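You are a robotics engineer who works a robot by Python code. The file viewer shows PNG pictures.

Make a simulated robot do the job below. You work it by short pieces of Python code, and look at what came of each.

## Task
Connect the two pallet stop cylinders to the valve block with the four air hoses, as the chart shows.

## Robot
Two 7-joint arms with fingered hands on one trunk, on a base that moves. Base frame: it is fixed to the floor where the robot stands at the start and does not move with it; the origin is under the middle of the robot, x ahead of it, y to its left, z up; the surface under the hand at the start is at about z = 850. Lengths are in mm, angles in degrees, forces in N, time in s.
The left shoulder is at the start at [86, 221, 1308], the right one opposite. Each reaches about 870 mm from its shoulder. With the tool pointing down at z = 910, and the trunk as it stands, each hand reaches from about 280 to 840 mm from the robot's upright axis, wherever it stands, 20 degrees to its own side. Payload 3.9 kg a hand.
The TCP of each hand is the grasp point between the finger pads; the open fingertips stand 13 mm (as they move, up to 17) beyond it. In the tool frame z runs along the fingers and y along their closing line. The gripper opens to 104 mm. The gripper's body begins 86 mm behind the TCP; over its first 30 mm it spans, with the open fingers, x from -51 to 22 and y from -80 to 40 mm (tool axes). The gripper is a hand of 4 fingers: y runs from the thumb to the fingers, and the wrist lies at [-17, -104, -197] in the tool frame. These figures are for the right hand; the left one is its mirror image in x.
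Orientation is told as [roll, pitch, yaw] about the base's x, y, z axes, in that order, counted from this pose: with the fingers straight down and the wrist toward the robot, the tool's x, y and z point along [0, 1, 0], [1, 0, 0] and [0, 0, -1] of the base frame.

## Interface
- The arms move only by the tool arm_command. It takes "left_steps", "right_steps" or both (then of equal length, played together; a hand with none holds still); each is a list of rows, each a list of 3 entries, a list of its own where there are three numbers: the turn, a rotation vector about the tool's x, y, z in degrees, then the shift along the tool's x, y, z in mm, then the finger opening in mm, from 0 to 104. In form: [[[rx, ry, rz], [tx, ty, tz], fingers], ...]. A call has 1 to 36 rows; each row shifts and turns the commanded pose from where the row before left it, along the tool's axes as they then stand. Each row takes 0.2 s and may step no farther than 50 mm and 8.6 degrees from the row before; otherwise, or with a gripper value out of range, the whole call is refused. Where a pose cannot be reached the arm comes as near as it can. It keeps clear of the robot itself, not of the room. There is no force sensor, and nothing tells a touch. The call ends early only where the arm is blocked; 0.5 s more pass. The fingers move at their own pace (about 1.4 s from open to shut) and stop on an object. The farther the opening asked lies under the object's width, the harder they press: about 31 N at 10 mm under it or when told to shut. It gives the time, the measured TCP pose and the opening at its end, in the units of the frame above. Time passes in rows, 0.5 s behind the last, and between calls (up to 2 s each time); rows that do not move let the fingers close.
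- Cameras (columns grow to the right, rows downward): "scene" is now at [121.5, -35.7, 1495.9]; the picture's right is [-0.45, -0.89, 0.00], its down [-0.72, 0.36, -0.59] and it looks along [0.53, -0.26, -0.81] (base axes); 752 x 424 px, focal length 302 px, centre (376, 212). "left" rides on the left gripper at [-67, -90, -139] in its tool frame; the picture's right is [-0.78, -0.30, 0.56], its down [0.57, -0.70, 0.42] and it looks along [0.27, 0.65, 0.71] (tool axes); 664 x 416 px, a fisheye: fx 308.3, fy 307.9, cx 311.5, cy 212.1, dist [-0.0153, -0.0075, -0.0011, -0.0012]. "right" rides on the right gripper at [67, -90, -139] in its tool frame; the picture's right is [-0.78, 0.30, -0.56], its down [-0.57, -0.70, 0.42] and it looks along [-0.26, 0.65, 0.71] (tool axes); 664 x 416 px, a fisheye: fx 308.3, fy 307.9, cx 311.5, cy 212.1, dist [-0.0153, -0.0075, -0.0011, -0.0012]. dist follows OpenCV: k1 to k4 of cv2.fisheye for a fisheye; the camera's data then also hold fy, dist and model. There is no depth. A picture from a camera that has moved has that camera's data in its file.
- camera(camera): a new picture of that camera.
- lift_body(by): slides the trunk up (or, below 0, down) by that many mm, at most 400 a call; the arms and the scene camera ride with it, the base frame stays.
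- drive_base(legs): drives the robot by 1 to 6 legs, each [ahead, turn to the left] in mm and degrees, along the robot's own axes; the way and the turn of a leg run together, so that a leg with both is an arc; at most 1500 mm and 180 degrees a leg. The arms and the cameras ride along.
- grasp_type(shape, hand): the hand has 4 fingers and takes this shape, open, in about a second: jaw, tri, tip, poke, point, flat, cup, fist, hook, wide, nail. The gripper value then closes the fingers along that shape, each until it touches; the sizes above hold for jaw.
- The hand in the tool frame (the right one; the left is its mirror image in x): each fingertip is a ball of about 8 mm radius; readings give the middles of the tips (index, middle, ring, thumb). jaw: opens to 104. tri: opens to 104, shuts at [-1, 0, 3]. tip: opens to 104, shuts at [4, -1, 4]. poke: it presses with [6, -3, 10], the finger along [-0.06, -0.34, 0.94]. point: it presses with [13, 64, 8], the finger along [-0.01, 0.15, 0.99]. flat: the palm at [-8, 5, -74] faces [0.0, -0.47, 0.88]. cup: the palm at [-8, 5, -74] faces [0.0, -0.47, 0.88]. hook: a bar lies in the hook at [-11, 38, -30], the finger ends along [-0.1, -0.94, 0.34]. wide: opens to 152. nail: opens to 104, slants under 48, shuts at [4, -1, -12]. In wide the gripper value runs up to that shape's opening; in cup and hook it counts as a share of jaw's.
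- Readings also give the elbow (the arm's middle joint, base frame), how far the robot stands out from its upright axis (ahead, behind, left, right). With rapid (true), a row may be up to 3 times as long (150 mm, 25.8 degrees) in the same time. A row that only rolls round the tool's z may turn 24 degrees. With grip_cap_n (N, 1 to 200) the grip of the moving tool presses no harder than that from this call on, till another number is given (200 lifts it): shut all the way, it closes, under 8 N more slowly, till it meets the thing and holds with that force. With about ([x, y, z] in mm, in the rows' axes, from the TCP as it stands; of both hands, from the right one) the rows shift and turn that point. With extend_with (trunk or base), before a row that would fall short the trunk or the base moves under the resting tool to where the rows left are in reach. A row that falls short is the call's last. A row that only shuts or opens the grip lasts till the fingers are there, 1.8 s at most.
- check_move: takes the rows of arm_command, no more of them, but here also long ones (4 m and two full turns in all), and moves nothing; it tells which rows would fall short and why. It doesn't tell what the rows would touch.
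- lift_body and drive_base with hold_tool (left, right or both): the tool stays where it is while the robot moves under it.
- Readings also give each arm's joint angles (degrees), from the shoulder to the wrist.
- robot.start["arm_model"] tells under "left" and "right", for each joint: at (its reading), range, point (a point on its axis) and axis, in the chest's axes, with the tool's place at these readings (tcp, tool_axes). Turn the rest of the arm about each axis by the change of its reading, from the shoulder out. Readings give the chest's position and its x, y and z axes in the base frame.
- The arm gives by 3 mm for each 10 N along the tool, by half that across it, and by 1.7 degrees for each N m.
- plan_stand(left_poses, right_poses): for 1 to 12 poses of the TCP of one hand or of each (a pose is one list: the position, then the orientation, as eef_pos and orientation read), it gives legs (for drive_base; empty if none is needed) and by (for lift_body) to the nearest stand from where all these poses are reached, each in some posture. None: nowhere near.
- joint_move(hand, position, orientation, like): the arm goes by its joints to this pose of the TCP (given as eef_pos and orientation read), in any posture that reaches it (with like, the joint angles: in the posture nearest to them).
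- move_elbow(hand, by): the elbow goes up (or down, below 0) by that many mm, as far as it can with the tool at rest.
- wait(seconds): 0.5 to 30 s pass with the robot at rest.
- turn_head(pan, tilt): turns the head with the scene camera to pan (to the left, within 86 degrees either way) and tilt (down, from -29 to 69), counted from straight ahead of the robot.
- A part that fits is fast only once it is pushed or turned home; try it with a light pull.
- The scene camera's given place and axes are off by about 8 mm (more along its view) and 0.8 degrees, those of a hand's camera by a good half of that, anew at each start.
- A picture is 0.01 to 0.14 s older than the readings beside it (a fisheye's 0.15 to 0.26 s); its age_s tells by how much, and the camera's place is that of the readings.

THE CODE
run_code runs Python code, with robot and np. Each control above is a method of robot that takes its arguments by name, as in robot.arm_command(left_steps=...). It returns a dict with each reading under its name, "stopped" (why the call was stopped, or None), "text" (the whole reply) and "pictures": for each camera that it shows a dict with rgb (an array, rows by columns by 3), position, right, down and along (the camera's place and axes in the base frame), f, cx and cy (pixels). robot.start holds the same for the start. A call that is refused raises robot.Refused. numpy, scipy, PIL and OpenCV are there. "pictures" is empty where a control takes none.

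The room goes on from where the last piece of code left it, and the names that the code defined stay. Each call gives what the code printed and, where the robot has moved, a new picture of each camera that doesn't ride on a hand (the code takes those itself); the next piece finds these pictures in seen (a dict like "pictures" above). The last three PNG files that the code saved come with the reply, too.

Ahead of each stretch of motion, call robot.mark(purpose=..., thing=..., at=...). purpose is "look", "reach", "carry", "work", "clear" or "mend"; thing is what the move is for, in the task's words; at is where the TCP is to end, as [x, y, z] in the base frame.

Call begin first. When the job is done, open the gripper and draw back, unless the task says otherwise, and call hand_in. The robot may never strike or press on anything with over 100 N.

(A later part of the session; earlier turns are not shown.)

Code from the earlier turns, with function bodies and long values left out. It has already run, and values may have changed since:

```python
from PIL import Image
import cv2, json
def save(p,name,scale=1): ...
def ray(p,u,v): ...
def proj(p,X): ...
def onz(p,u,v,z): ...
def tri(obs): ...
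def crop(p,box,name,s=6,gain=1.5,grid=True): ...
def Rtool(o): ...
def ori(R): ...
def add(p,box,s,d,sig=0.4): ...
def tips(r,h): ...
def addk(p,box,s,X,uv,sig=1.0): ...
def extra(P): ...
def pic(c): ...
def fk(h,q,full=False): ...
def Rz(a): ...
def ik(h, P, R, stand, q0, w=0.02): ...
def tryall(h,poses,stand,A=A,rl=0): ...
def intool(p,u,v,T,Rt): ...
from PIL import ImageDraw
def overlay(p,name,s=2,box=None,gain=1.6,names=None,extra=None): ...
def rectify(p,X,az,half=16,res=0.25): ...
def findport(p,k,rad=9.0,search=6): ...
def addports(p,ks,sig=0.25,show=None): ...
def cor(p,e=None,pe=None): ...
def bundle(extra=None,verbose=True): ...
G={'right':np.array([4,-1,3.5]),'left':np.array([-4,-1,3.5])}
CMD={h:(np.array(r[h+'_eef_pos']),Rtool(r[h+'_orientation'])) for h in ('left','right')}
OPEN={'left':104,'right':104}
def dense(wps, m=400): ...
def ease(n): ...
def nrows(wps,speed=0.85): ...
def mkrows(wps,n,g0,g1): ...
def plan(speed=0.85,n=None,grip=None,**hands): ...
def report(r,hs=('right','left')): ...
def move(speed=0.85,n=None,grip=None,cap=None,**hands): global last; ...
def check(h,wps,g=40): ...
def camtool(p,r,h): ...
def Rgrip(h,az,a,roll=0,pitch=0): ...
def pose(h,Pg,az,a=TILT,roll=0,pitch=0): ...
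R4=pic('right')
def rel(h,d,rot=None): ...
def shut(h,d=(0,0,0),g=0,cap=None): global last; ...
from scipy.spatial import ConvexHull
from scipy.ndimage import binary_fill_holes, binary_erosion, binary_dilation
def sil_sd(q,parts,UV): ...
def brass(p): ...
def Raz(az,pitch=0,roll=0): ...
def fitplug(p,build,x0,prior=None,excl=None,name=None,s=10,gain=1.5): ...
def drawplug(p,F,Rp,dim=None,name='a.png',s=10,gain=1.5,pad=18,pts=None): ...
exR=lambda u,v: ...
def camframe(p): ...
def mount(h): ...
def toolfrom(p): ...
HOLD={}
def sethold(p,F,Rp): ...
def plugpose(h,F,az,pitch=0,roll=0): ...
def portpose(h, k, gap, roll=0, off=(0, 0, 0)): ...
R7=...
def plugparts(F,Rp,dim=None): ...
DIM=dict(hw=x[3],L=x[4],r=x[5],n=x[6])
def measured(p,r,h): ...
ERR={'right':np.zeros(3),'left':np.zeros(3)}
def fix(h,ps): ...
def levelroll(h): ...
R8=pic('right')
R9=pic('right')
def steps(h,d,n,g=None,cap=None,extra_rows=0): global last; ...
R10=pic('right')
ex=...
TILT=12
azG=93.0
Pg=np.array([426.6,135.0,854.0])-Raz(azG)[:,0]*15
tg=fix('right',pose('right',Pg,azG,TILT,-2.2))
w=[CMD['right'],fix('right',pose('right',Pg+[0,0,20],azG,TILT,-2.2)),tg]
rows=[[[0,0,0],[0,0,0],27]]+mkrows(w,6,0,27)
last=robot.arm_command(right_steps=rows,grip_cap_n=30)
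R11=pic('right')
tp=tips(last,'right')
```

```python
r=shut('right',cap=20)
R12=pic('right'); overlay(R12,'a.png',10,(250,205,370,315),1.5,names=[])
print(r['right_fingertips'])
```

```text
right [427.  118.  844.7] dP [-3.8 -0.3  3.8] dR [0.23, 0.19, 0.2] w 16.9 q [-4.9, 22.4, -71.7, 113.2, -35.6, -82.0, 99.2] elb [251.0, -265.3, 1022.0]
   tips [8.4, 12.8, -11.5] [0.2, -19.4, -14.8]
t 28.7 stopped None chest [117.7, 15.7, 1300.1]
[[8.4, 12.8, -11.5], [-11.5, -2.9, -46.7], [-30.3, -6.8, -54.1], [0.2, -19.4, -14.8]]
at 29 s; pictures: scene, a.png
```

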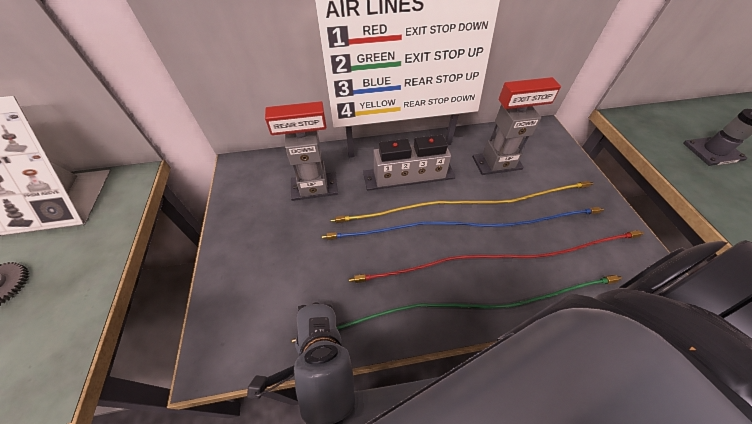

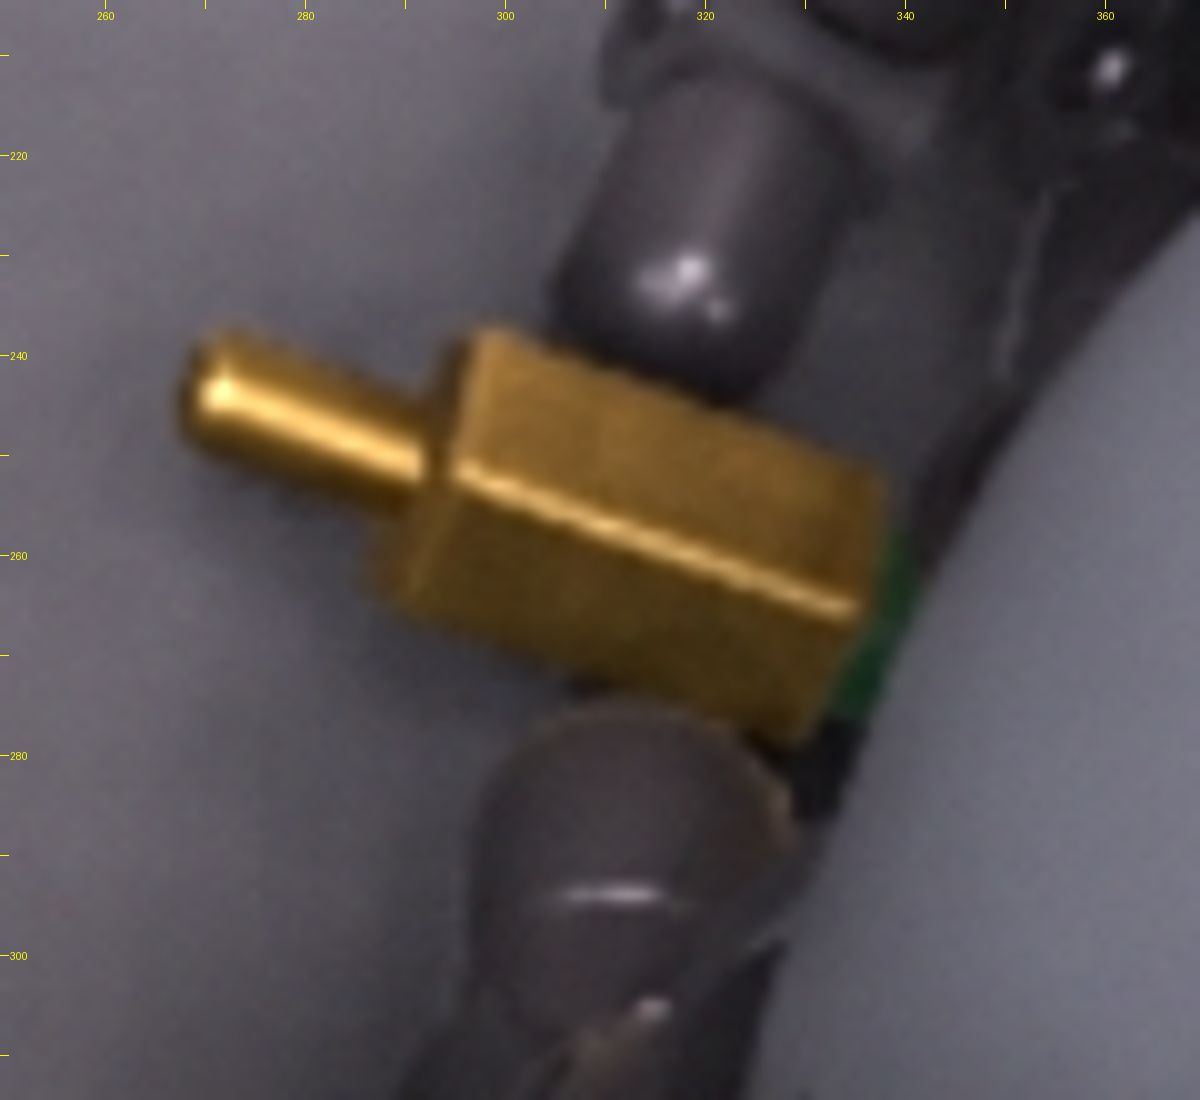

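```python
R13=pic('right'); overlay(R13,'a.png',8,(250,205,370,315),1.5,names=[])
r=steps('right',[0,0,3],1,extra_rows=1)
R14=pic('right'); overlay(R14,'b.png',8,(250,205,370,315),1.5,names=[])
```

```text
right [428.4 117.3 845.3] dP [-2.4 -1.   1.4] dR [-0.18, 0.13, 0.2] w 7.8 q [-5.0, 22.5, -71.7, 113.1, -35.7, -82.1, 99.2] elb [251.0, -265.3, 1022.0]
   tips [8.5, 7.2, -13.6] [1.1, -13.3, -14.6]
t 29.6 stopped None chest [118.2, 15.6, 1300.9]
at 30 s; pictures: scene, a.png, b.png
```

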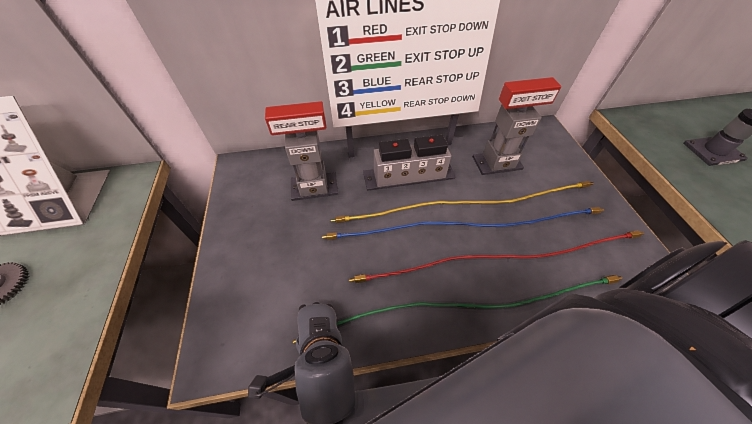

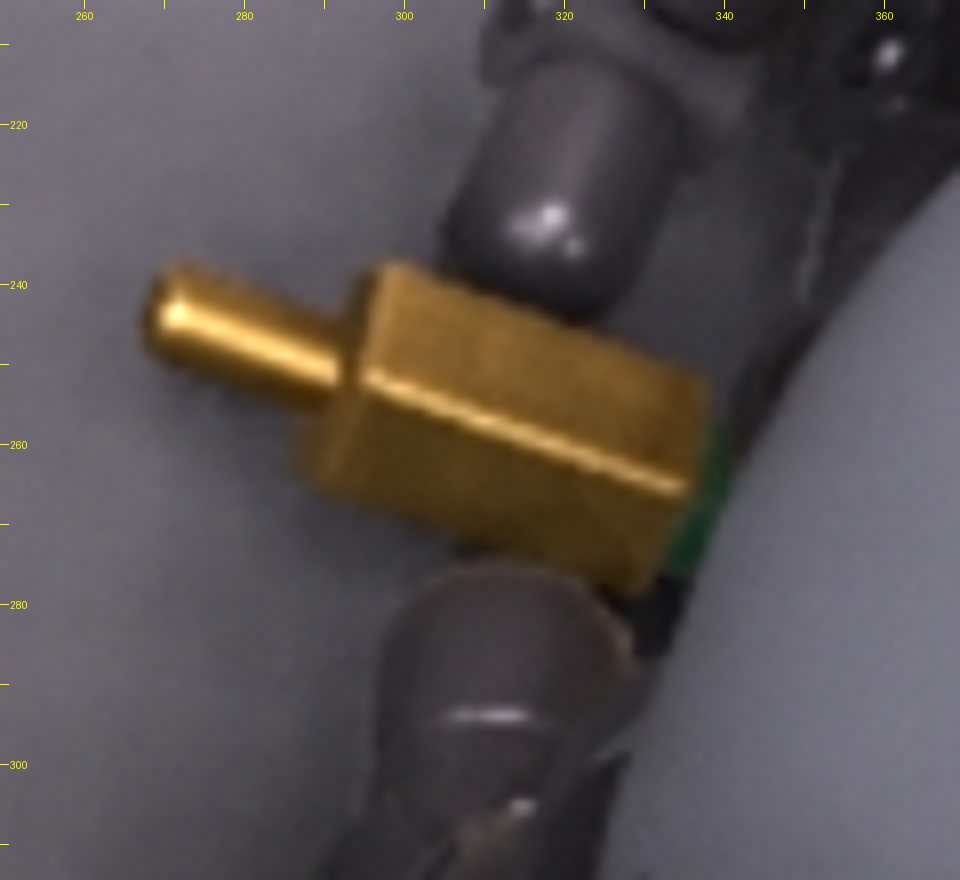

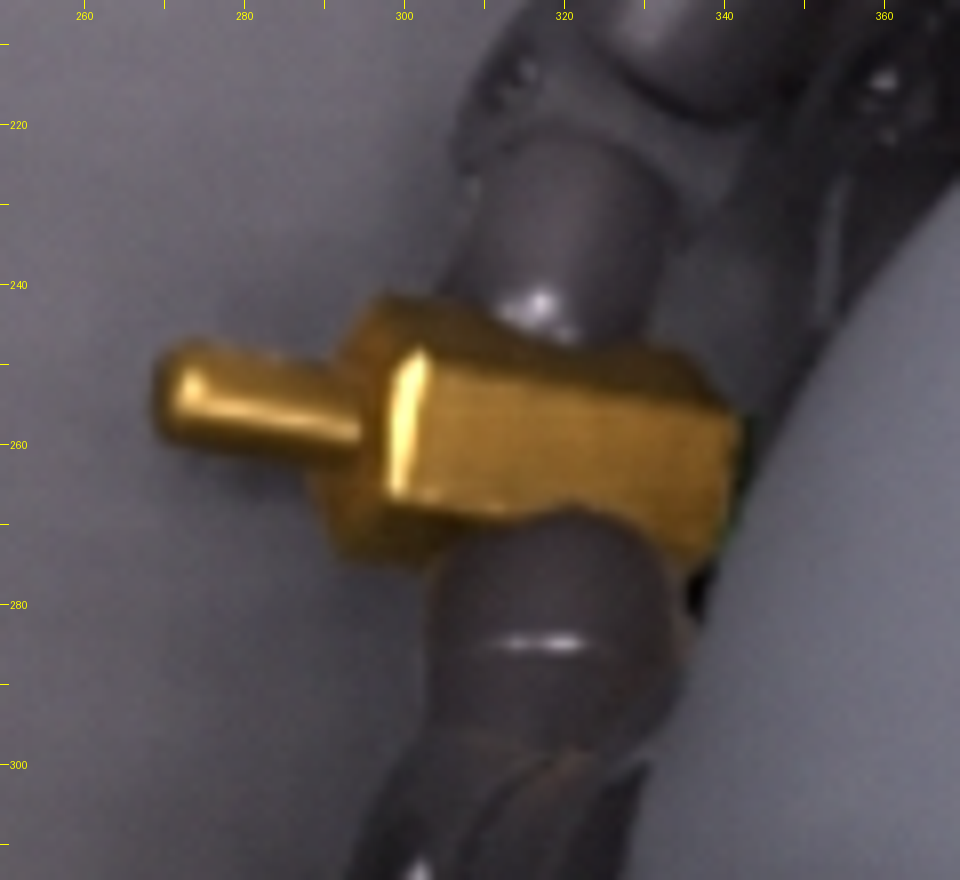

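```python
R15=pic('right'); overlay(R15,'a.png',10,(250,205,370,315),2,names=[])
print(R15['age_s'])
exN=lambda u,v:((u>302)&((v>265)|(v<251)))|(u>336)
T,Rt=toolfrom(R15); print(T)
```

```text
0.213
[428.6 117.3 843.8]
at 30 s; pictures: a.png
```

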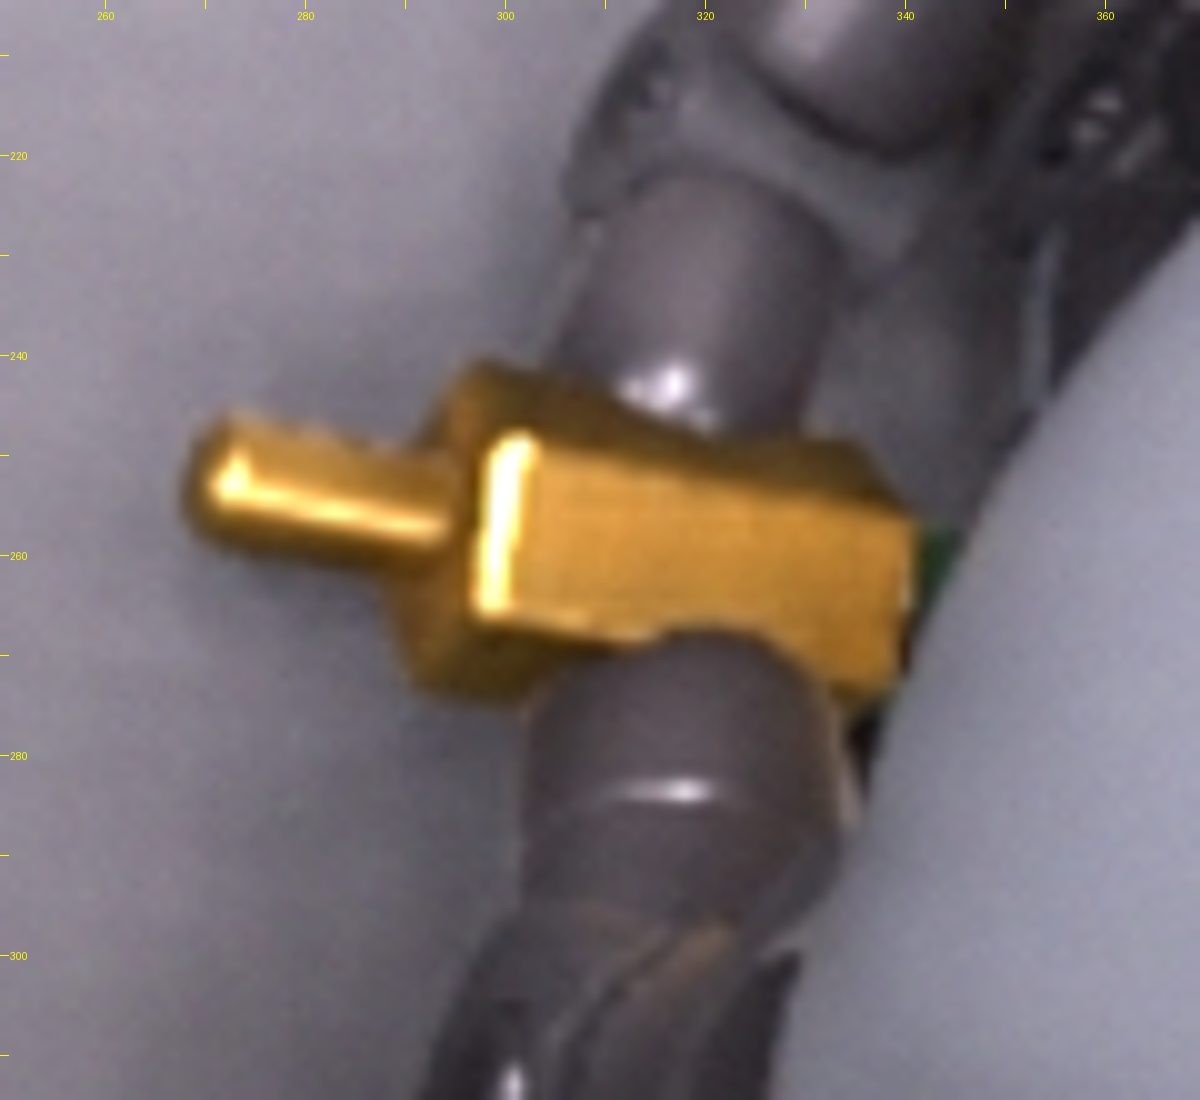

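```python
robot.mark(purpose='carry',thing='green hose, left plug',at=(CMD['right'][0]+[0,0,32]).tolist())
r=steps('right',[0,0,32],4)
R16=pic('right'); overlay(R16,'a.png',10,(250,205,370,315),2,names=[])
```

```text
right [428.7 115.5 876.1] dP [-2.1 -2.8  0.2] dR [-0.08, 0.12, 0.0] w 3.4 q [-5.3, 21.8, -71.2, 118.2, -35.7, -86.3, 95.4] elb [248.2, -266.2, 1020.9]
   tips [8.0, 6.0, -11.1] [0.1, -12.2, -13.5]
t 31.0 stopped None chest [118.3, 15.6, 1300.9]
at 31 s; pictures: scene, a.png
```

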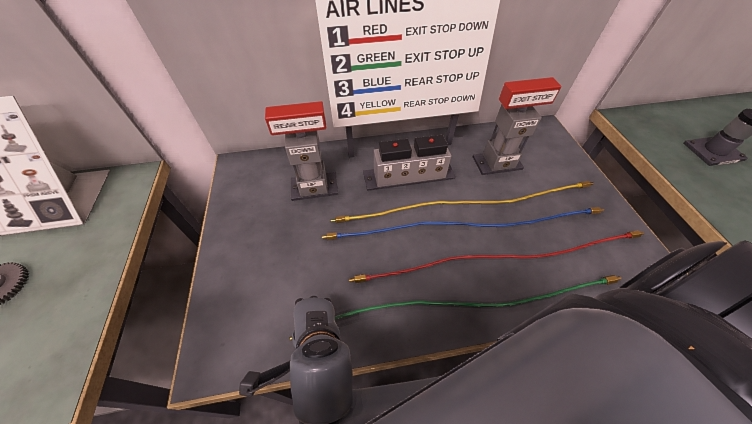

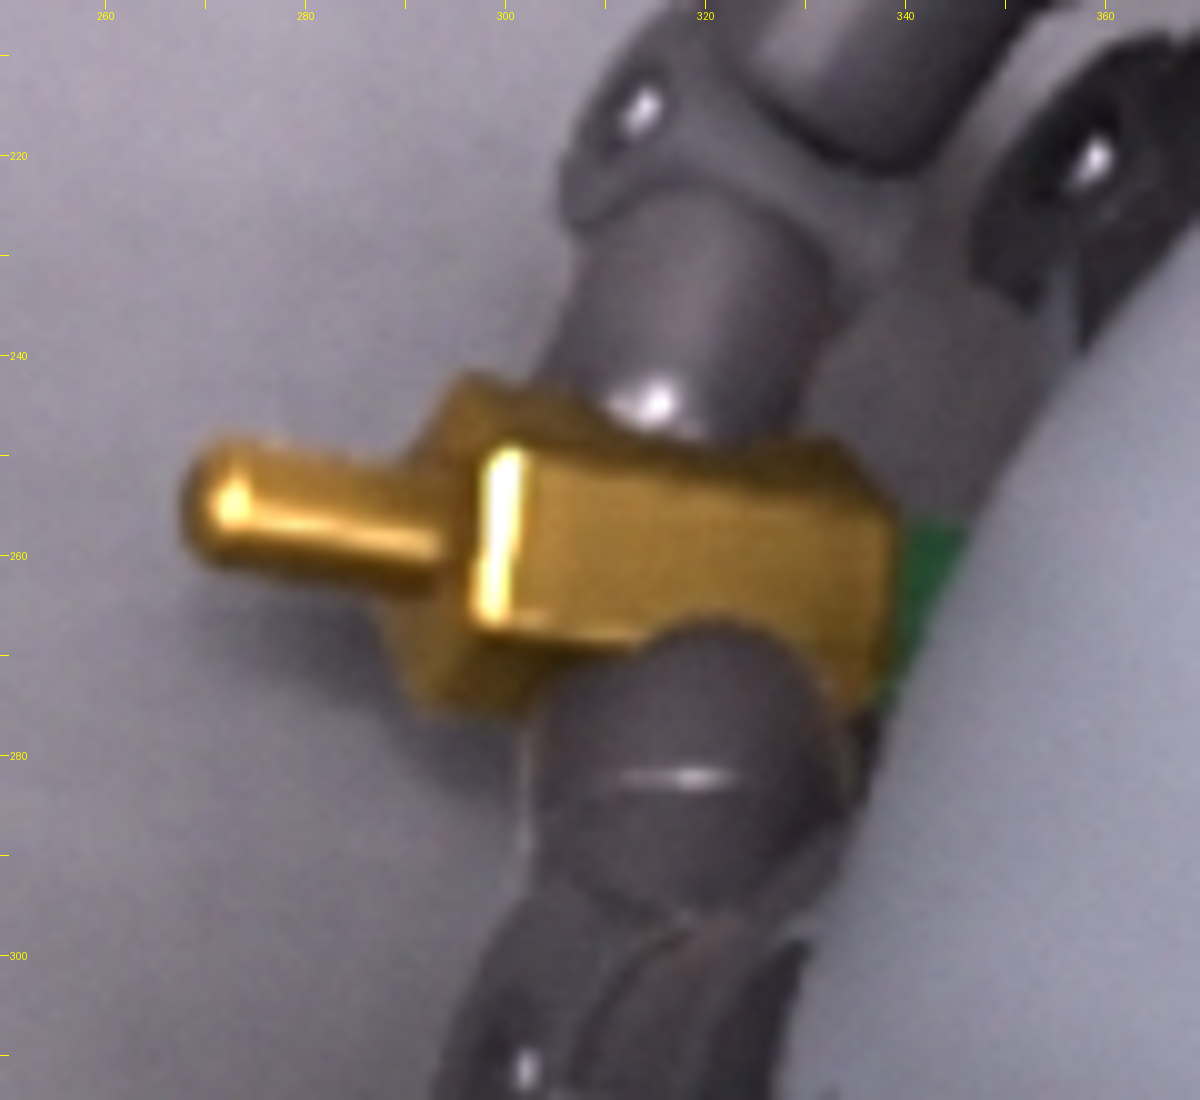

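```python
sol=bundle(extra,verbose=False)
ZP=857.7
for p,exc in ((R4,None),(R11,lambda u,v:(u>333)|((v>274)&(u>300))),(R8,lambda u,v:u>335)):
    x,e=fitplug(p,lambda x:(np.array([x[0],x[1],ZP]),Raz(x[2]),dict(hw=x[3],L=x[4],r=x[5],n=x[6])),[428.3,135.5,91,8,24,3.5,13],excl=exc,prior=lambda x:[(x[4]-24.2)*.5]); print(np.round(x,2).tolist(),e)
DIM=dict(hw=8.05,L=24.2,r=3.5,n=13.2)
def hexlines(F,Rp,D=None):
    D=D or DIM; R_=(D['hw']-0.6)/np.cos(np.pi/6); out=[]
    V=[np.array([np.cos(k*np.pi/3),np.sin(k*np.pi/3)])*R_ for k in range(7)]
    for k in range(6):
        out.append(([-.4,*V[k]],[-.4,*V[k+1]],k))
        out.append(([-.4,*V[k]],[-D['L']+.2,*V[k]],k))
    return [(np.array(a)@Rp.T+F,np.array(b)@Rp.T+F) for a,b,k in out]
def drawplug(p,F,Rp,dim=None,name='a.png',s=10,gain=1.8,pad=18,pts=None,lines=True):
    q=cor(p); parts=plugparts(F,Rp,dim); uv=proj(q,np.vstack(parts))
    u0,v0=np.floor(uv.min(0)-pad).astype(int); u1,v1=np.ceil(uv.max(0)+pad).astype(int)
    im=crop(p,(int(u0),int(v0),int(u1),int(v1)),None,s,gain); d=ImageDraw.Draw(im)
    px=lambda X:(proj(q,X)-[u0,v0]+.5)*s
    for P in parts:
        w=px(P); hv=ConvexHull(w).vertices
        d.line([tuple(a) for a in w[np.r_[hv,hv[0]]]],fill=(0,255,255))
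    if lines:
        view=q['position']-F
        for a,b in hexlines(F,Rp,dim):
            if abs((a-b)@Rp[:,0])>5:
                n=a-F; n-=Rp[:,0]*(n@Rp[:,0])
                if n@view/np.linalg.norm(n)/np.linalg.norm(view)<0.3: continue
            d.line([tuple(px(a)),tuple(px(b))],fill=(0,255,0))
    for k,X in (pts or {}).items():
        x,y=px(X); d.ellipse([x-3,y-3,x+3,y+3],outline=(255,0,255)); d.text((x+5,y),k,fill=(255,0,255))
    if name: im.save(name)
    return im
def fithold(p,r,h,excl=None,name='a.png',x0=None,roll0=30,pts=None,extra_ex=None):
    T,Rt=toolfrom(p); q=cor(p)
    tt=np.array(r[h+'_fingertips']); ti,tth=T+Rt@tt[0],T+Rt@tt[3]; mid=(ti+tth)/2
    Rn=Rt@Rgrip(h,0,TILT).T   # nominal plug frame in the world
    s=(ti-tth)/np.linalg.norm(ti-tth)
    ui,ut=proj(q,ti),proj(q,tth)
    def ex(u,v):
        m=(np.hypot(u-ui[0],v-ui[1])<15.5)|(np.hypot(u-ut[0],v-ut[1])<19.5)
        uu=u if h=='right' else 2*q['cx']-u
        m|=uu>345-(v-255)*0.4-3
        if extra_ex is not None: m|=extra_ex(u,v)
        return m
    def build(x): return mid+Rn@x[:3],Rn@Raz(x[3],x[4],x[5]),None
    def prior(x):
        F,Rp,_=build(x); c=F+Rp[:,0]*((mid-F)@Rp[:,0])
        return [((c-mid)@s-0.3)/0.5*0.35,((c-mid)@Rn[:,2]-1)/2.5*0.35,(abs(x[5])-30)/6*0.35]
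    best=None
    for xx in ([x0] if x0 is not None else [[15,0,1,a,3,roll0] for a in (0,6 if h=='right' else -6)]):
        x,e=fitplug(p,build,xx,prior=prior,excl=ex)
        if best is None or e<best[1]: best=(x,e)
    x,e=best; F,Rp,_=build(x)
    print('hold',np.round(x,2).tolist(),round(e,3),'prior',np.round(np.array(prior(x))/.35,2))
    if name: drawplug(p,F,Rp,name=name,pts=dict(i=ti,t=tth,**(pts or {})))
    # frame without the hexagon's roll
    sethold(p,F,Rn@Raz(x[3],x[4],0)); XH[h]=x
    return x
XH={}
x=fithold(R16,last,'right')
```

```text
[429.71, 136.31, 88.26, 8.08, 24.05, 3.53, 13.3] 0.10126868948815526
[426.21, 134.81, 93.7, 7.84, 23.5, 3.24, 13.54] 0.08809472662394785
[429.96, 136.04, 90.39, 8.1, 23.62, 3.47, 13.41] 0.11282674496462936
hold [12.01, 1.13, -2.27, 10.02, -0.36, 43.41] 0.104 prior [ 1.6 -1.3  2.2]
at 31 s; pictures: a.png
```

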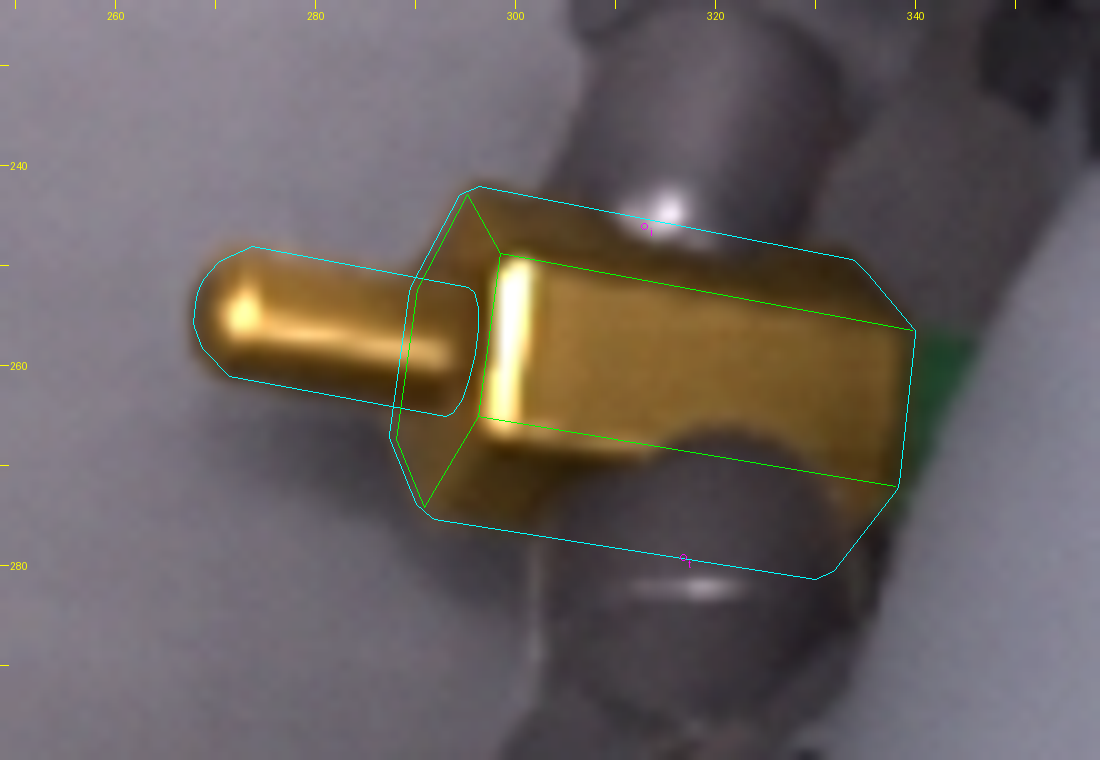

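```python
from scipy.optimize import minimize
D2=dict(hw=7.5,L=24.0,b=0.9,r=3.1,n=13.2)
def mesh(D):
    hw,L,b=D['hw'],D['L'],D['b']
    def ring(h,x,c):
        R_=h/np.cos(np.pi/6); V=[np.array([np.cos(k*np.pi/3),np.sin(k*np.pi/3)])*R_ for k in range(6)]; o=[]
        for k in range(6):
            for nb in (V[k-1],V[(k+1)%6]):
                d=(nb-V[k])/np.linalg.norm(nb-V[k]); o.append([x,*(V[k]+d*c)])
        return np.array(o)
    c=b*0.6; rings=[ring(hw-b,0,c*.6),ring(hw,-b,c),ring(hw,-L+b,c),ring(hw-b,-L,c*.6)]
    faces=[rings[0],rings[3][::-1]]
    for a,bb in zip(rings[:-1],rings[1:]):
        for k in range(12): faces.append(np.array([a[k],bb[k],bb[(k+1)%12],a[(k+1)%12]]))
    body=[(f,np.array([-L/2,0,0])) for f in faces]
    th=np.linspace(0,2*np.pi,12,endpoint=False); cr=lambda x,r_:np.array([[x,r_*np.cos(t)*1.015,r_*np.sin(t)*1.015] for t in th])
    n,r_=D['n'],D['r']; rr=[cr(n,r_*.45),cr(n-.6,r_*.78),cr(n-2.0,r_),cr(0,r_)]
    nf=[rr[0]]
    for a,bb in zip(rr[:-1],rr[1:]):
        for k in range(12): nf.append(np.array([a[k],bb[k],bb[(k+1)%12],a[(k+1)%12]]))
    nip=[(f,np.array([n/2,0,0])) for f in nf]
    out=[]
    for part in (body,nip):
        o=[]
        for f,c0 in part:
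            nn=np.cross(f[1]-f[0],f[2]-f[0]); nn/=np.linalg.norm(nn); cc=f.mean(0)
            if nn@(cc-c0)<0: nn=-nn
            o.append((f,nn,cc))
        out.append(o)
    return out
SS=6
def labels(q,F,Rp,M,box):
    u0,v0,u1,v1=box; lab=np.zeros(((v1-v0)*SS,(u1-u0)*SS),np.uint8); cam=Rp.T@(q['position']-F)
    order=[0,1] if cam[0]>0 else [1,0]; vis=[]
    for pi in order:
        for j,(f,nn,cc) in enumerate(M[pi]):
            if nn@(cam-cc)>0: vis.append((1+j+(0 if pi==0 else len(M[0])),f))
    W=proj(q,np.vstack([f for _,f in vis])@Rp.T+F); W=np.round(((W-[u0,v0]+.5)*SS-.5)*16).astype(np.int32); i=0
    for l,f in vis:
        cv2.fillConvexPoly(lab,W[i:i+len(f)],int(l),lineType=8,shift=4); i+=len(f)
    return lab
def photofit(p,build,x0,stepsz,mask=None,prior=None,name=None,iters=3,blur=0.65,wprior=1.0):
    q=cor(p); x=np.array(x0,float); stepsz=np.array(stepsz,float); img=p['rgb'].astype(float); img=np.minimum(img,190)
    for it in range(iters):
        F,Rp,D=build(x); M=mesh(D); uv=proj(q,np.vstack([f for pt in M for f,_,_ in pt])@Rp.T+F)
        u0,v0=np.floor(uv.min(0)-7).astype(int); u1,v1=np.ceil(uv.max(0)+7).astype(int); box=(u0,v0,u1,v1); H,W=v1-v0,u1-u0
        U,V=np.meshgrid(np.arange(u0,u1),np.arange(v0,v1))
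        lab=labels(q,F,Rp,M,box); near=binary_dilation(lab[SS//2::SS,SS//2::SS]>0,iterations=5 if it==0 else 3)
        m=near&(~mask(U,V) if mask else True); I=img[v0:v1,u0:u1][m]
        un,vn=(U[m]-U.mean())/W,(V[m]-V.mean())/H
        cell=(np.arange(H*SS)[:,None]//SS*W+np.arange(W*SS)[None,:]//SS).ravel()
        cen=[(a,b_) for a in np.linspace(-.45,.45,6) for b_ in (-.35,0,.35)]
        BG=np.stack([np.exp(-((un-a)/.18)**2-((vn-b_)/.3)**2) for a,b_ in cen],1); BG/=BG.sum(1,keepdims=True)
        cacheM={}
        def design(x):
            F,Rp,D=build(x); key=tuple(D.values())
            if key not in cacheM: cacheM[key]=mesh(D)
            lab=labels(q,F,Rp,cacheM[key],box).ravel().astype(int)
            C=np.bincount(cell*80+lab,minlength=H*W*80).reshape(H,W,80).astype(np.float32)/SS**2
            C=cv2.GaussianBlur(C,(0,0),blur)[m]
            return np.hstack([C[:,:1]*BG,C[:,1:],C[:,1:39]*un[:,None]*2])
        nb=BG.shape[1]
        c0=np.vstack([np.tile(np.array([62,60,68.]),(nb,1)),np.tile(np.array([100,68,22.]),(79,1)),np.zeros((38,3))])
        lam=np.r_[np.ones(nb)*.1,np.ones(79)*.35,np.ones(38)*1.0]
        w=np.ones(len(I))
        def solve(A):
            Aw=A*w[:,None]; c=c0+np.linalg.solve(Aw.T@A+np.diag(lam),Aw.T@(I-A@c0)); return c
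        def res(x):
            A=design(x); c=solve(A); r=((A@c-I)*np.sqrt(w)[:,None]).ravel()/25
            r=np.r_[r,((c-c0)*np.sqrt(lam)[:,None]).ravel()/25]
            return np.r_[r,np.array(prior(x))*wprior] if prior else r
        for k in range(5):
            A=design(x); e=np.linalg.norm(A@solve(A)-I,axis=1); w=1/np.sqrt(1+(e/15)**2)
            r0=res(x); J=np.stack([(res(x+d)-res(x-d))/2 for d in np.diag(stepsz)],1)
            dx=-np.linalg.solve(J.T@J+1e-3*np.eye(len(x)),J.T@r0); best=(r0@r0,0)
            for a in (.5,1,2):
                r1=res(x+a*dx*stepsz)
                if r1@r1<best[0]: best=(r1@r1,a)
            x=x+best[1]*dx*stepsz
            if best[1]==0: break
    sd=np.sqrt(np.diag(np.linalg.inv(J.T@J+1e-6*np.eye(len(x)))))*stepsz
    if name:
        A=design(x); syn=img[v0:v1,u0:u1].copy()*0+40; syn[m]=A@solve(A)
        both=np.clip(np.vstack([img[v0:v1,u0:u1],syn])*1.8,0,255).astype(np.uint8)
        Image.fromarray(both).resize((W*9,H*18),Image.BICUBIC).save(name)
    return x,best[0]/len(I),sd
import time
t0=time.time()
for p,exc,nm in ((R4,lambda u,v:(u>320)|((v<249)&(u>293)),None),(R11,lambda u,v:(u>337-(v-255)*.45)|((v>275)&(u>300))|((v<241)&(u>305)),'a.png'),(R8,lambda u,v:(u>338-(v-250)*.4)|((v<241)&(u>305)),None)):
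    x,e,sd=photofit(p,lambda x:(np.array([x[0],x[1],ZP]),Raz(x[2]),dict(hw=x[3],L=x[4],b=x[5],r=x[6],n=x[7])),[426.3 if p is R11 else 429.8,135 if p is R11 else 136.1,93.5 if p is R11 else (88.3 if p is R4 else 90.4),7.5,24,.9,3.1,13.2],[.2,.2,.7,.15,.2,.15,.15,.2],mask=exc,name=nm,iters=2)
    print(np.round(x,2).tolist(),round(e,3),np.round(sd,2).tolist(),time.time()-t0)
```

```text
[429.65, 136.3, 88.18, 7.72, 23.94, 1.11, 2.24, 13.88] 0.141 [0.03, 0.09, 0.13, 0.1, 0.17, 0.07, 0.08, 0.15] 3.3672962188720703
[426.12, 135.21, 92.66, 7.9, 24.64, 1.17, 2.25, 12.74] 0.118 [0.03, 0.06, 0.16, 0.11, 0.85, 0.07, 0.08, 0.13] 6.099365234375
[429.93, 136.34, 89.74, 7.81, 22.61, 1.07, 1.91, 12.52] 0.132 [0.04, 0.06, 0.17, 0.11, 0.26, 0.06, 0.09, 0.13] 8.76205825805664
at 31 s; pictures: a.png
```

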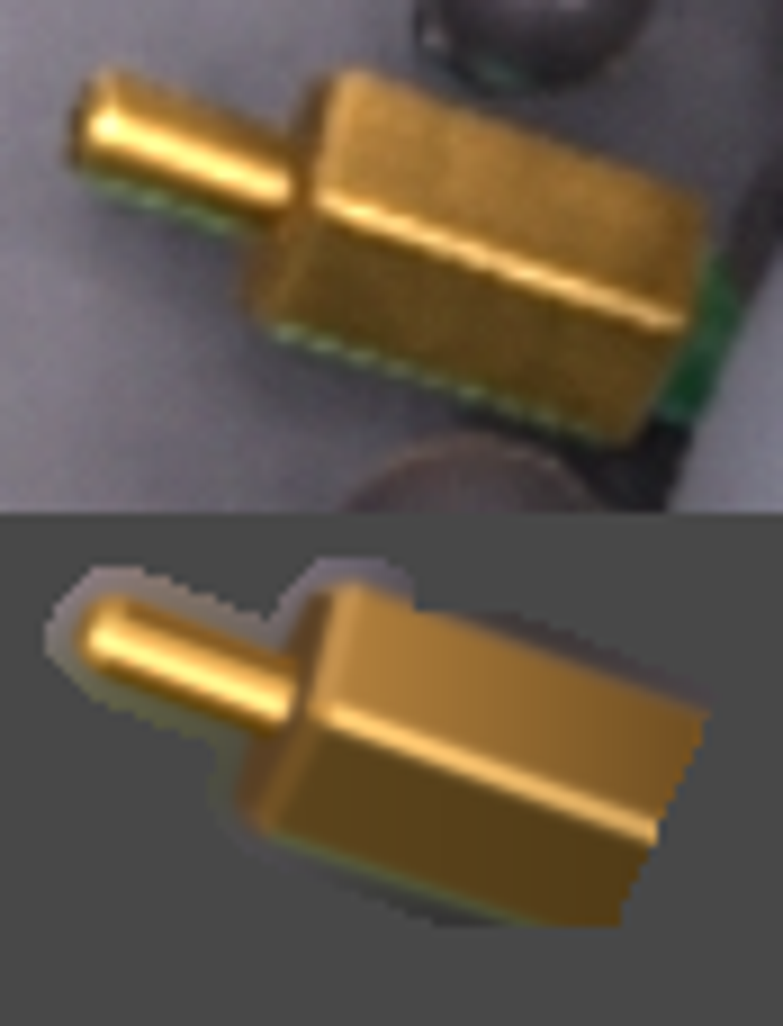

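```python
D2=dict(hw=7.75,L=23.9,b=1.1,r=3.15,n=13.3)
for p,exc,x0 in ((R4,lambda u,v:(u>323)|((v<249)&(u>293)),[429.7,136.3,88.2]),(R11,lambda u,v:(u>341-(v-255)*.45)|((v>275)&(u>300))|((v<241)&(u>305)),[426.1,135.2,93]),(R8,lambda u,v:(u>342-(v-250)*.4)|((v<241)&(u>305)),[429.9,136.3,90])):
    x,e,sd=photofit(p,lambda x:(x[:3],Raz(*x[3:6]),D2),[x0[0],x0[1],ZP,x0[2],0,0],[.2,.2,.3,.7,1,1.5],mask=exc,iters=2)
    print(np.round(x,2).tolist(),round(e,3),np.round(sd,2).tolist())
def fithold(p,r,h,name='a.png',x0=None,pts=None,extra_ex=None,setit=True,wprior=1.0):
    T,Rt=toolfrom(p); q=cor(p)
    tt=np.array(r[h+'_fingertips']); ti,tth=T+Rt@tt[0],T+Rt@tt[3]; mid=(ti+tth)/2
    Rn=Rt@Rgrip(h,0,TILT).T
    s=(ti-tth)/np.linalg.norm(ti-tth); sg=1 if h=='right' else -1
    ui,ut=proj(q,ti),proj(q,tth)+[0,2]
    def ex(u,v):
        m=((np.hypot(u-ui[0]-2*sg,v-ui[1])<15)&(v<ui[1]+5))|(np.hypot(u-ut[0],v-ut[1])<18)
        uu=u if h=='right' else 2*q['cx']-u
        m|=uu>345-(v-255)*0.45
        if extra_ex is not None: m|=extra_ex(u,v)
        return m
    def build(x): return mid+Rn@x[:3],Rn@Raz(x[3],x[4],x[5]),D2
    def prior(x):
        F,Rp,_=build(x); c=F+Rp[:,0]*((mid-F)@Rp[:,0])
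        return [((c-mid)@s-0.3)/0.5,((c-mid)@Rn[:,2]-1)/2.5]
    starts=[x0] if x0 is not None else None
    if starts is None:
        starts=[]
        for pt in (0,10):
            xs,e=fitplug(p,lambda x:(mid+Rn@x[:3],Rn@Raz(x[3],pt,30),None),[14,0,2,5*sg],prior=lambda x:[0.35*a for a in prior(np.r_[x,pt,30])],excl=ex)
            starts.append(np.r_[xs,pt,30])
    best=None
    for xx in starts:
        x,e,sd=photofit(p,build,xx,[.2,.2,.3,.7,1,1.5],mask=ex,prior=prior,iters=3,wprior=wprior*2)
        print('hold',np.round(x,2).tolist(),round(e,3),'prior',np.round(prior(x),2).tolist(),'sd',np.round(sd,2).tolist())
        if best is None or e<best[1]: best=(x,e)
    x=best[0]; F,Rp,_=build(x)
    if name: drawplug(p,F,Rp,name=name,pts=dict(i=ti,t=tth,**(pts or {})))
    if setit: sethold(p,F,Rn@Raz(x[3],x[4],0)); XH[h]=x
    return x,F,Rp
x,F,Rp=fithold(R16,last,'right')
_=fithold(R15,dict(right_fingertips=[[8.5,7.2,-13.6],0,0,[1.1,-13.3,-14.6]][0:1]*3+[[1.1,-13.3,-14.6]]),'right',name='b.png',setit=False)
```

```text
[428.09, 136.24, 859.34, 88.84, 0.8, 4.13] 0.147 [0.21, 0.11, 0.37, 0.4, 0.72, 0.55]
[428.69, 134.71, 854.87, 93.84, 1.21, -4.9] 0.114 [0.31, 0.14, 0.52, 0.51, 0.82, 0.64]
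[431.3, 136.29, 856.95, 90.76, 2.15, -4.86] 0.134 [0.28, 0.11, 0.48, 0.48, 0.76, 0.56]
hold [12.88, 3.05, 1.35, 13.98, 7.03, 40.96] 0.161 prior [-0.25, -0.51] sd [0.11, 0.17, 0.3, 0.34, 0.55, 0.8]
hold [12.97, 3.22, 1.84, 14.26, 6.53, 40.82] 0.158 prior [-0.49, -0.28] sd [0.1, 0.16, 0.3, 0.33, 0.59, 0.85]
hold [12.75, 2.83, 1.04, 12.06, 4.77, 37.54] 0.174 prior [-0.81, -0.42] sd [0.11, 0.17, 0.3, 0.32, 0.49, 0.8]
hold [12.78, 2.9, 1.1, 12.09, 4.95, 37.89] 0.175 prior [-0.92, -0.41] sd [0.11, 0.17, 0.29, 0.32, 0.5, 0.78]
at 31 s; pictures: a.png, b.png
```

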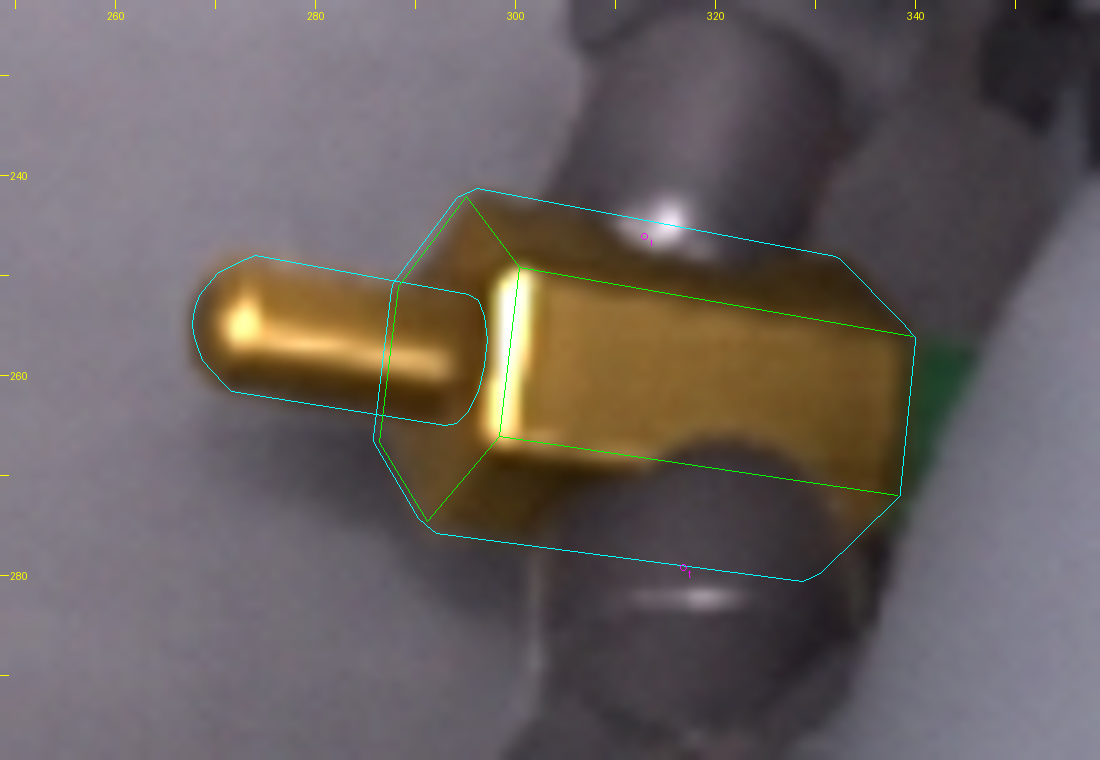

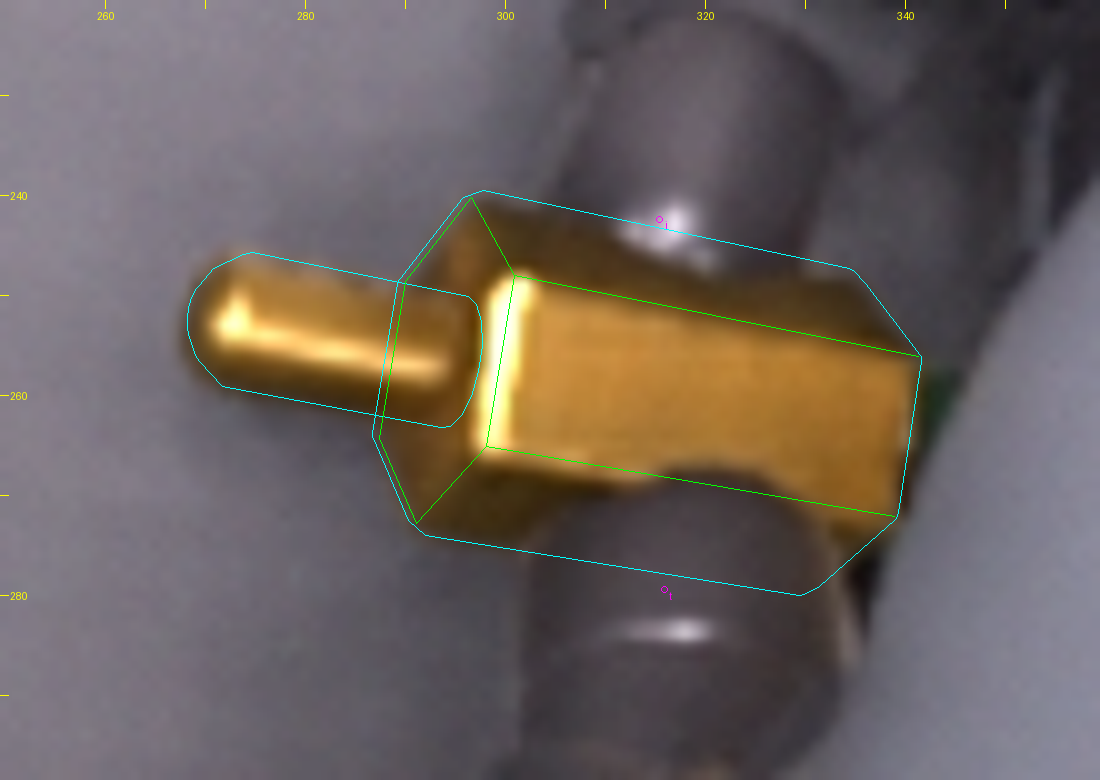

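```python
crop(R16,(250,170,450,350),'a.png',6,2.2)
S16=pic('scene'); crop(S16,(230,280,370,424),'b.png',6,2)
print(last['right_fingertips'])
T,Rt=toolfrom(R16); Ft,Rpt=HOLD['right']; print(Ft,Rpt)
for n,(u,v,xs) in dict(tIP=(302,311,(9,11,13)),tMP=(326,314,(11,14,17)),iDIP=(313.5,215,(16,18)),tEdge=(293,314,(9,11))).items():
    o,d=intool(R16,u,v,T,Rt)
    for xx in xs:
        X=o+d*(xx-o[0])/d[0]; print(n,X,'plug frame',Rpt.T@(X-Ft))
print('camera',Rpt.T@(mount('right')[0]-Ft))
```

```text
[[8.0, 6.0, -11.1], [-10.2, -1.8, -57.0], [-30.0, -5.3, -64.1], [0.1, -12.2, -13.5]]
[ 16.5  -8.3 -11.4] [[ 0.9 -0.4  0.1]
 [-0.4 -0.9  0. ]
 [ 0.1 -0.1 -1. ]]
tIP [  9.  -39.1 -27.9] plug frame [ 3.8 32.  15.3]
tIP [ 11.  -40.9 -32. ] plug frame [ 6.  33.1 19.5]
tIP [ 13.  -42.8 -36. ] plug frame [ 8.2 34.3 23.7]
tMP [ 11.  -46.  -51.2] plug frame [ 6.3 38.8 38.6]
tMP [ 14.  -48.4 -56.2] plug frame [ 9.5 40.1 43.8]
tMP [ 17.  -50.9 -61.1] plug frame [12.8 41.5 49. ]
iDIP [ 16.   22.2 -14. ] plug frame [-12.6 -27.7   2.9]
iDIP [ 18.   17.6 -19.2] plug frame [ -9.4 -24.    8.2]
tEdge [  9.  -39.2 -20.4] plug frame [ 4.5 31.8  7.8]
tEdge [ 11.  -41.1 -24.7] plug frame [ 6.7 32.9 12.3]
camera [ 65.   63.5 132.1]
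at 31 s; pictures: a.png, b.png
```

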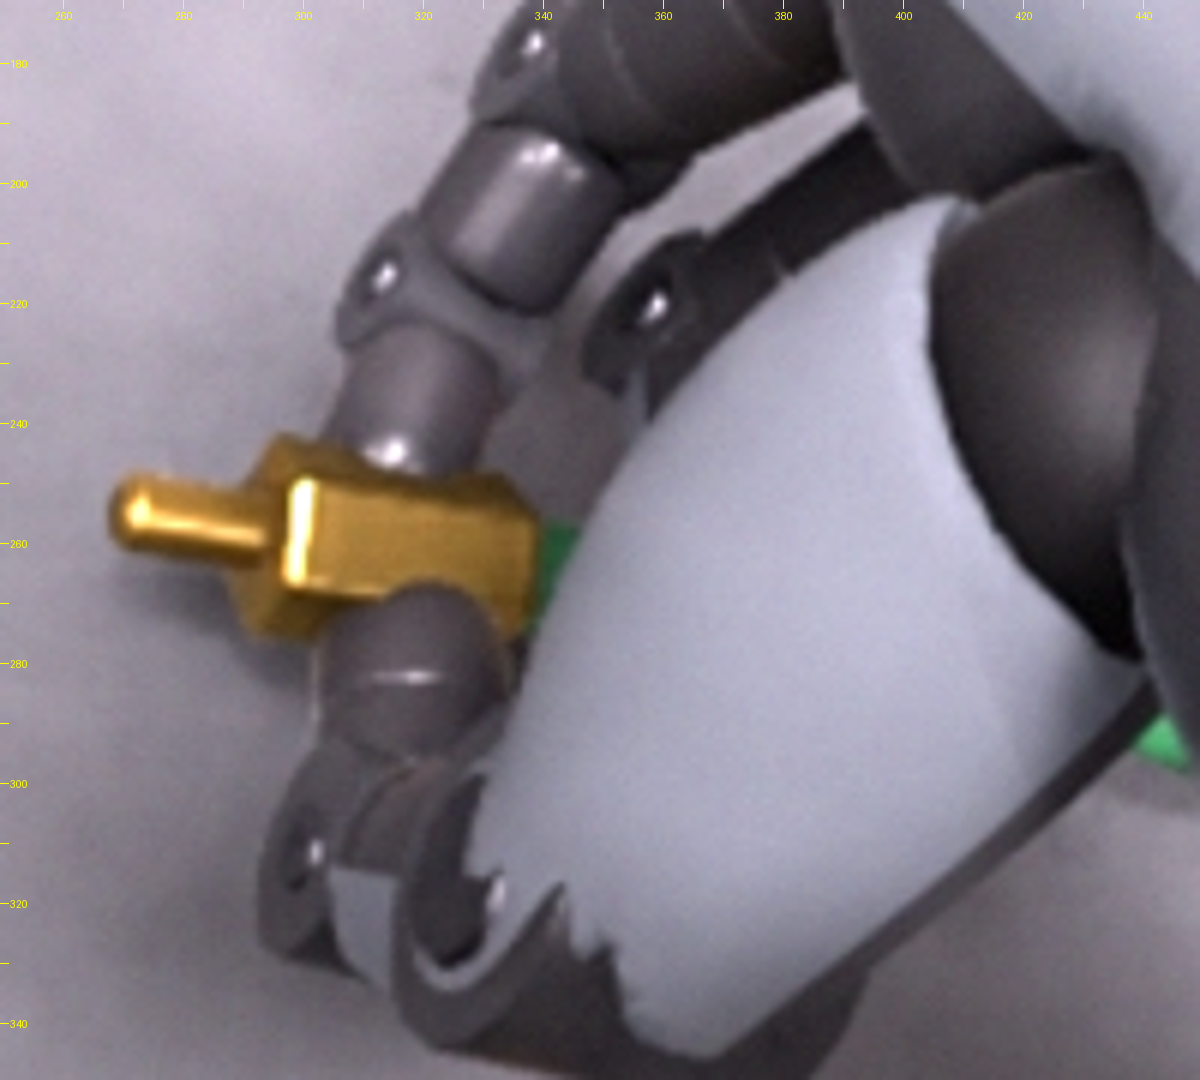

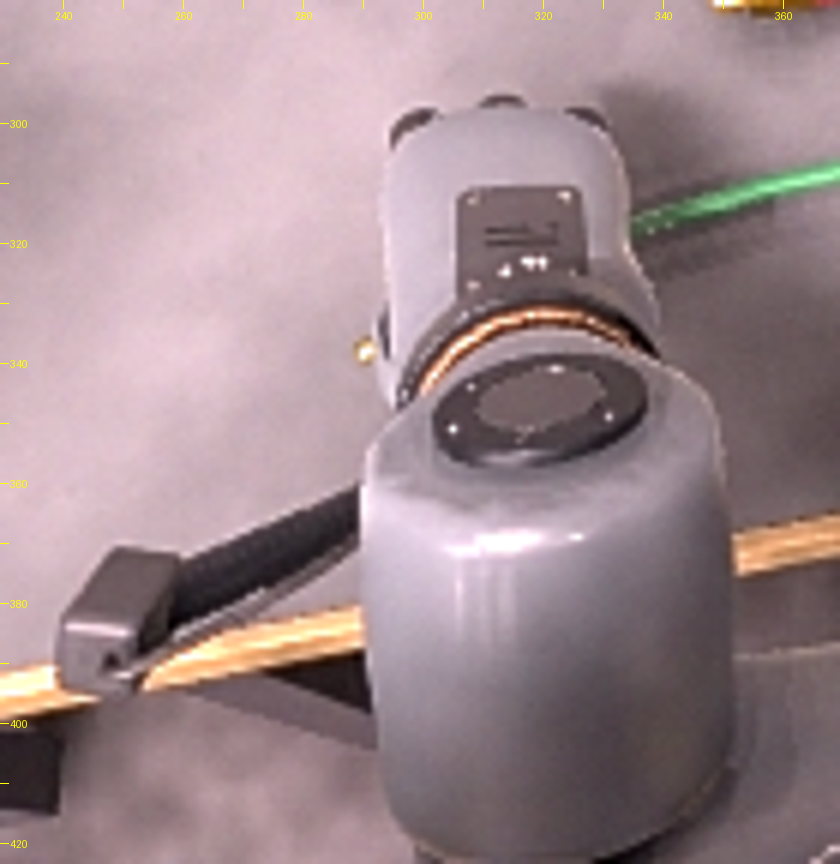

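```python
T,Rt=toolfrom(R16); tt=np.array(last['right_fingertips']); mid=T+Rt@(tt[0]+tt[3])/2; print(mid)
ERR['right']=measured(R16,last,'right')[0]-CMD['right'][0]; print(ERR)
PSI=16.0; TILT=21
G['right']=np.array([4.3,-1.5,-12.7]); G['left']=np.array([-4.3,-1.5,-12.7])
v=Rgrip('right',0,TILT)@np.array([8.3,34,2.3]); RL=-np.degrees(np.arctan(v[2]/v[1])); print(v,RL)
tg=fix('right',pose('right',[mid[0]+1.5,mid[1],860.0],88,TILT,RL))
robot.mark(purpose='mend',thing='green hose, left plug (set down to grip farther back)',at=tg[0].tolist())
rows=mkrows([CMD['right'],tg],5,0,0)+[[[0,0,0],[0,0,0],28]]
last=robot.arm_command(right_steps=rows); CMD['right']=tg; OPEN['right']=28; report(last,['right']); print(last['right_fingertips'])
R17=pic('right'); tp=tips(last,'right'); print(tp); addports(R17,['v1','v2','v3','v4','ru'])
overlay(R17,'a.png',10,(250,195,370,325),1.8,names=[])
```

```text
[425.7 119.  888.1]
{'right': array([-2.1, -1.7, -0.4]), 'left': array([0., 0., 0.])}
[ -0.5 -35.   -2.6] -4.327781912715373
right [427.6 120.2 846.8] dP [-3.  -0.8 -0.1] dR [-0.01, 0.22, 0.02] w 28.4 q [-9.7, 21.5, -70.0, 112.4, -40.9, -79.0, 112.6] elb [227.3, -268.9, 1022.7]
   tips [9.0, 21.0, -11.5] [0.1, -23.6, -12.6]
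t 33.4 stopped None chest [118.2, 15.6, 1301.0]
[[9.0, 21.0, -11.5], [-10.8, -3.9, -47.3], [-30.5, -6.7, -52.4], [0.1, -23.6, -12.6]]
[[449.3 118.  860.2]
 [417.1  94.9 887. ]
 [408.5  76.4 884.7]
 [404.1 122.7 859.3]]
right v1 [[1.25, 1.0, 0.88], [1.5, 1.25, 0.93]] True
right v2 [[1.25, 1.0, 0.91], [1.75, 1.25, 0.94]] True
right v3 [[1.75, 1.0, 0.93], [2.0, 1.0, 0.95]] True
right v4 [[1.75, 0.75, 0.92], [2.25, 1.0, 0.93]] True
right ru [[0.75, 0.75, 0.84], [1.0, 1.25, 0.9]] True
at 34 s; pictures: scene, a.png
```

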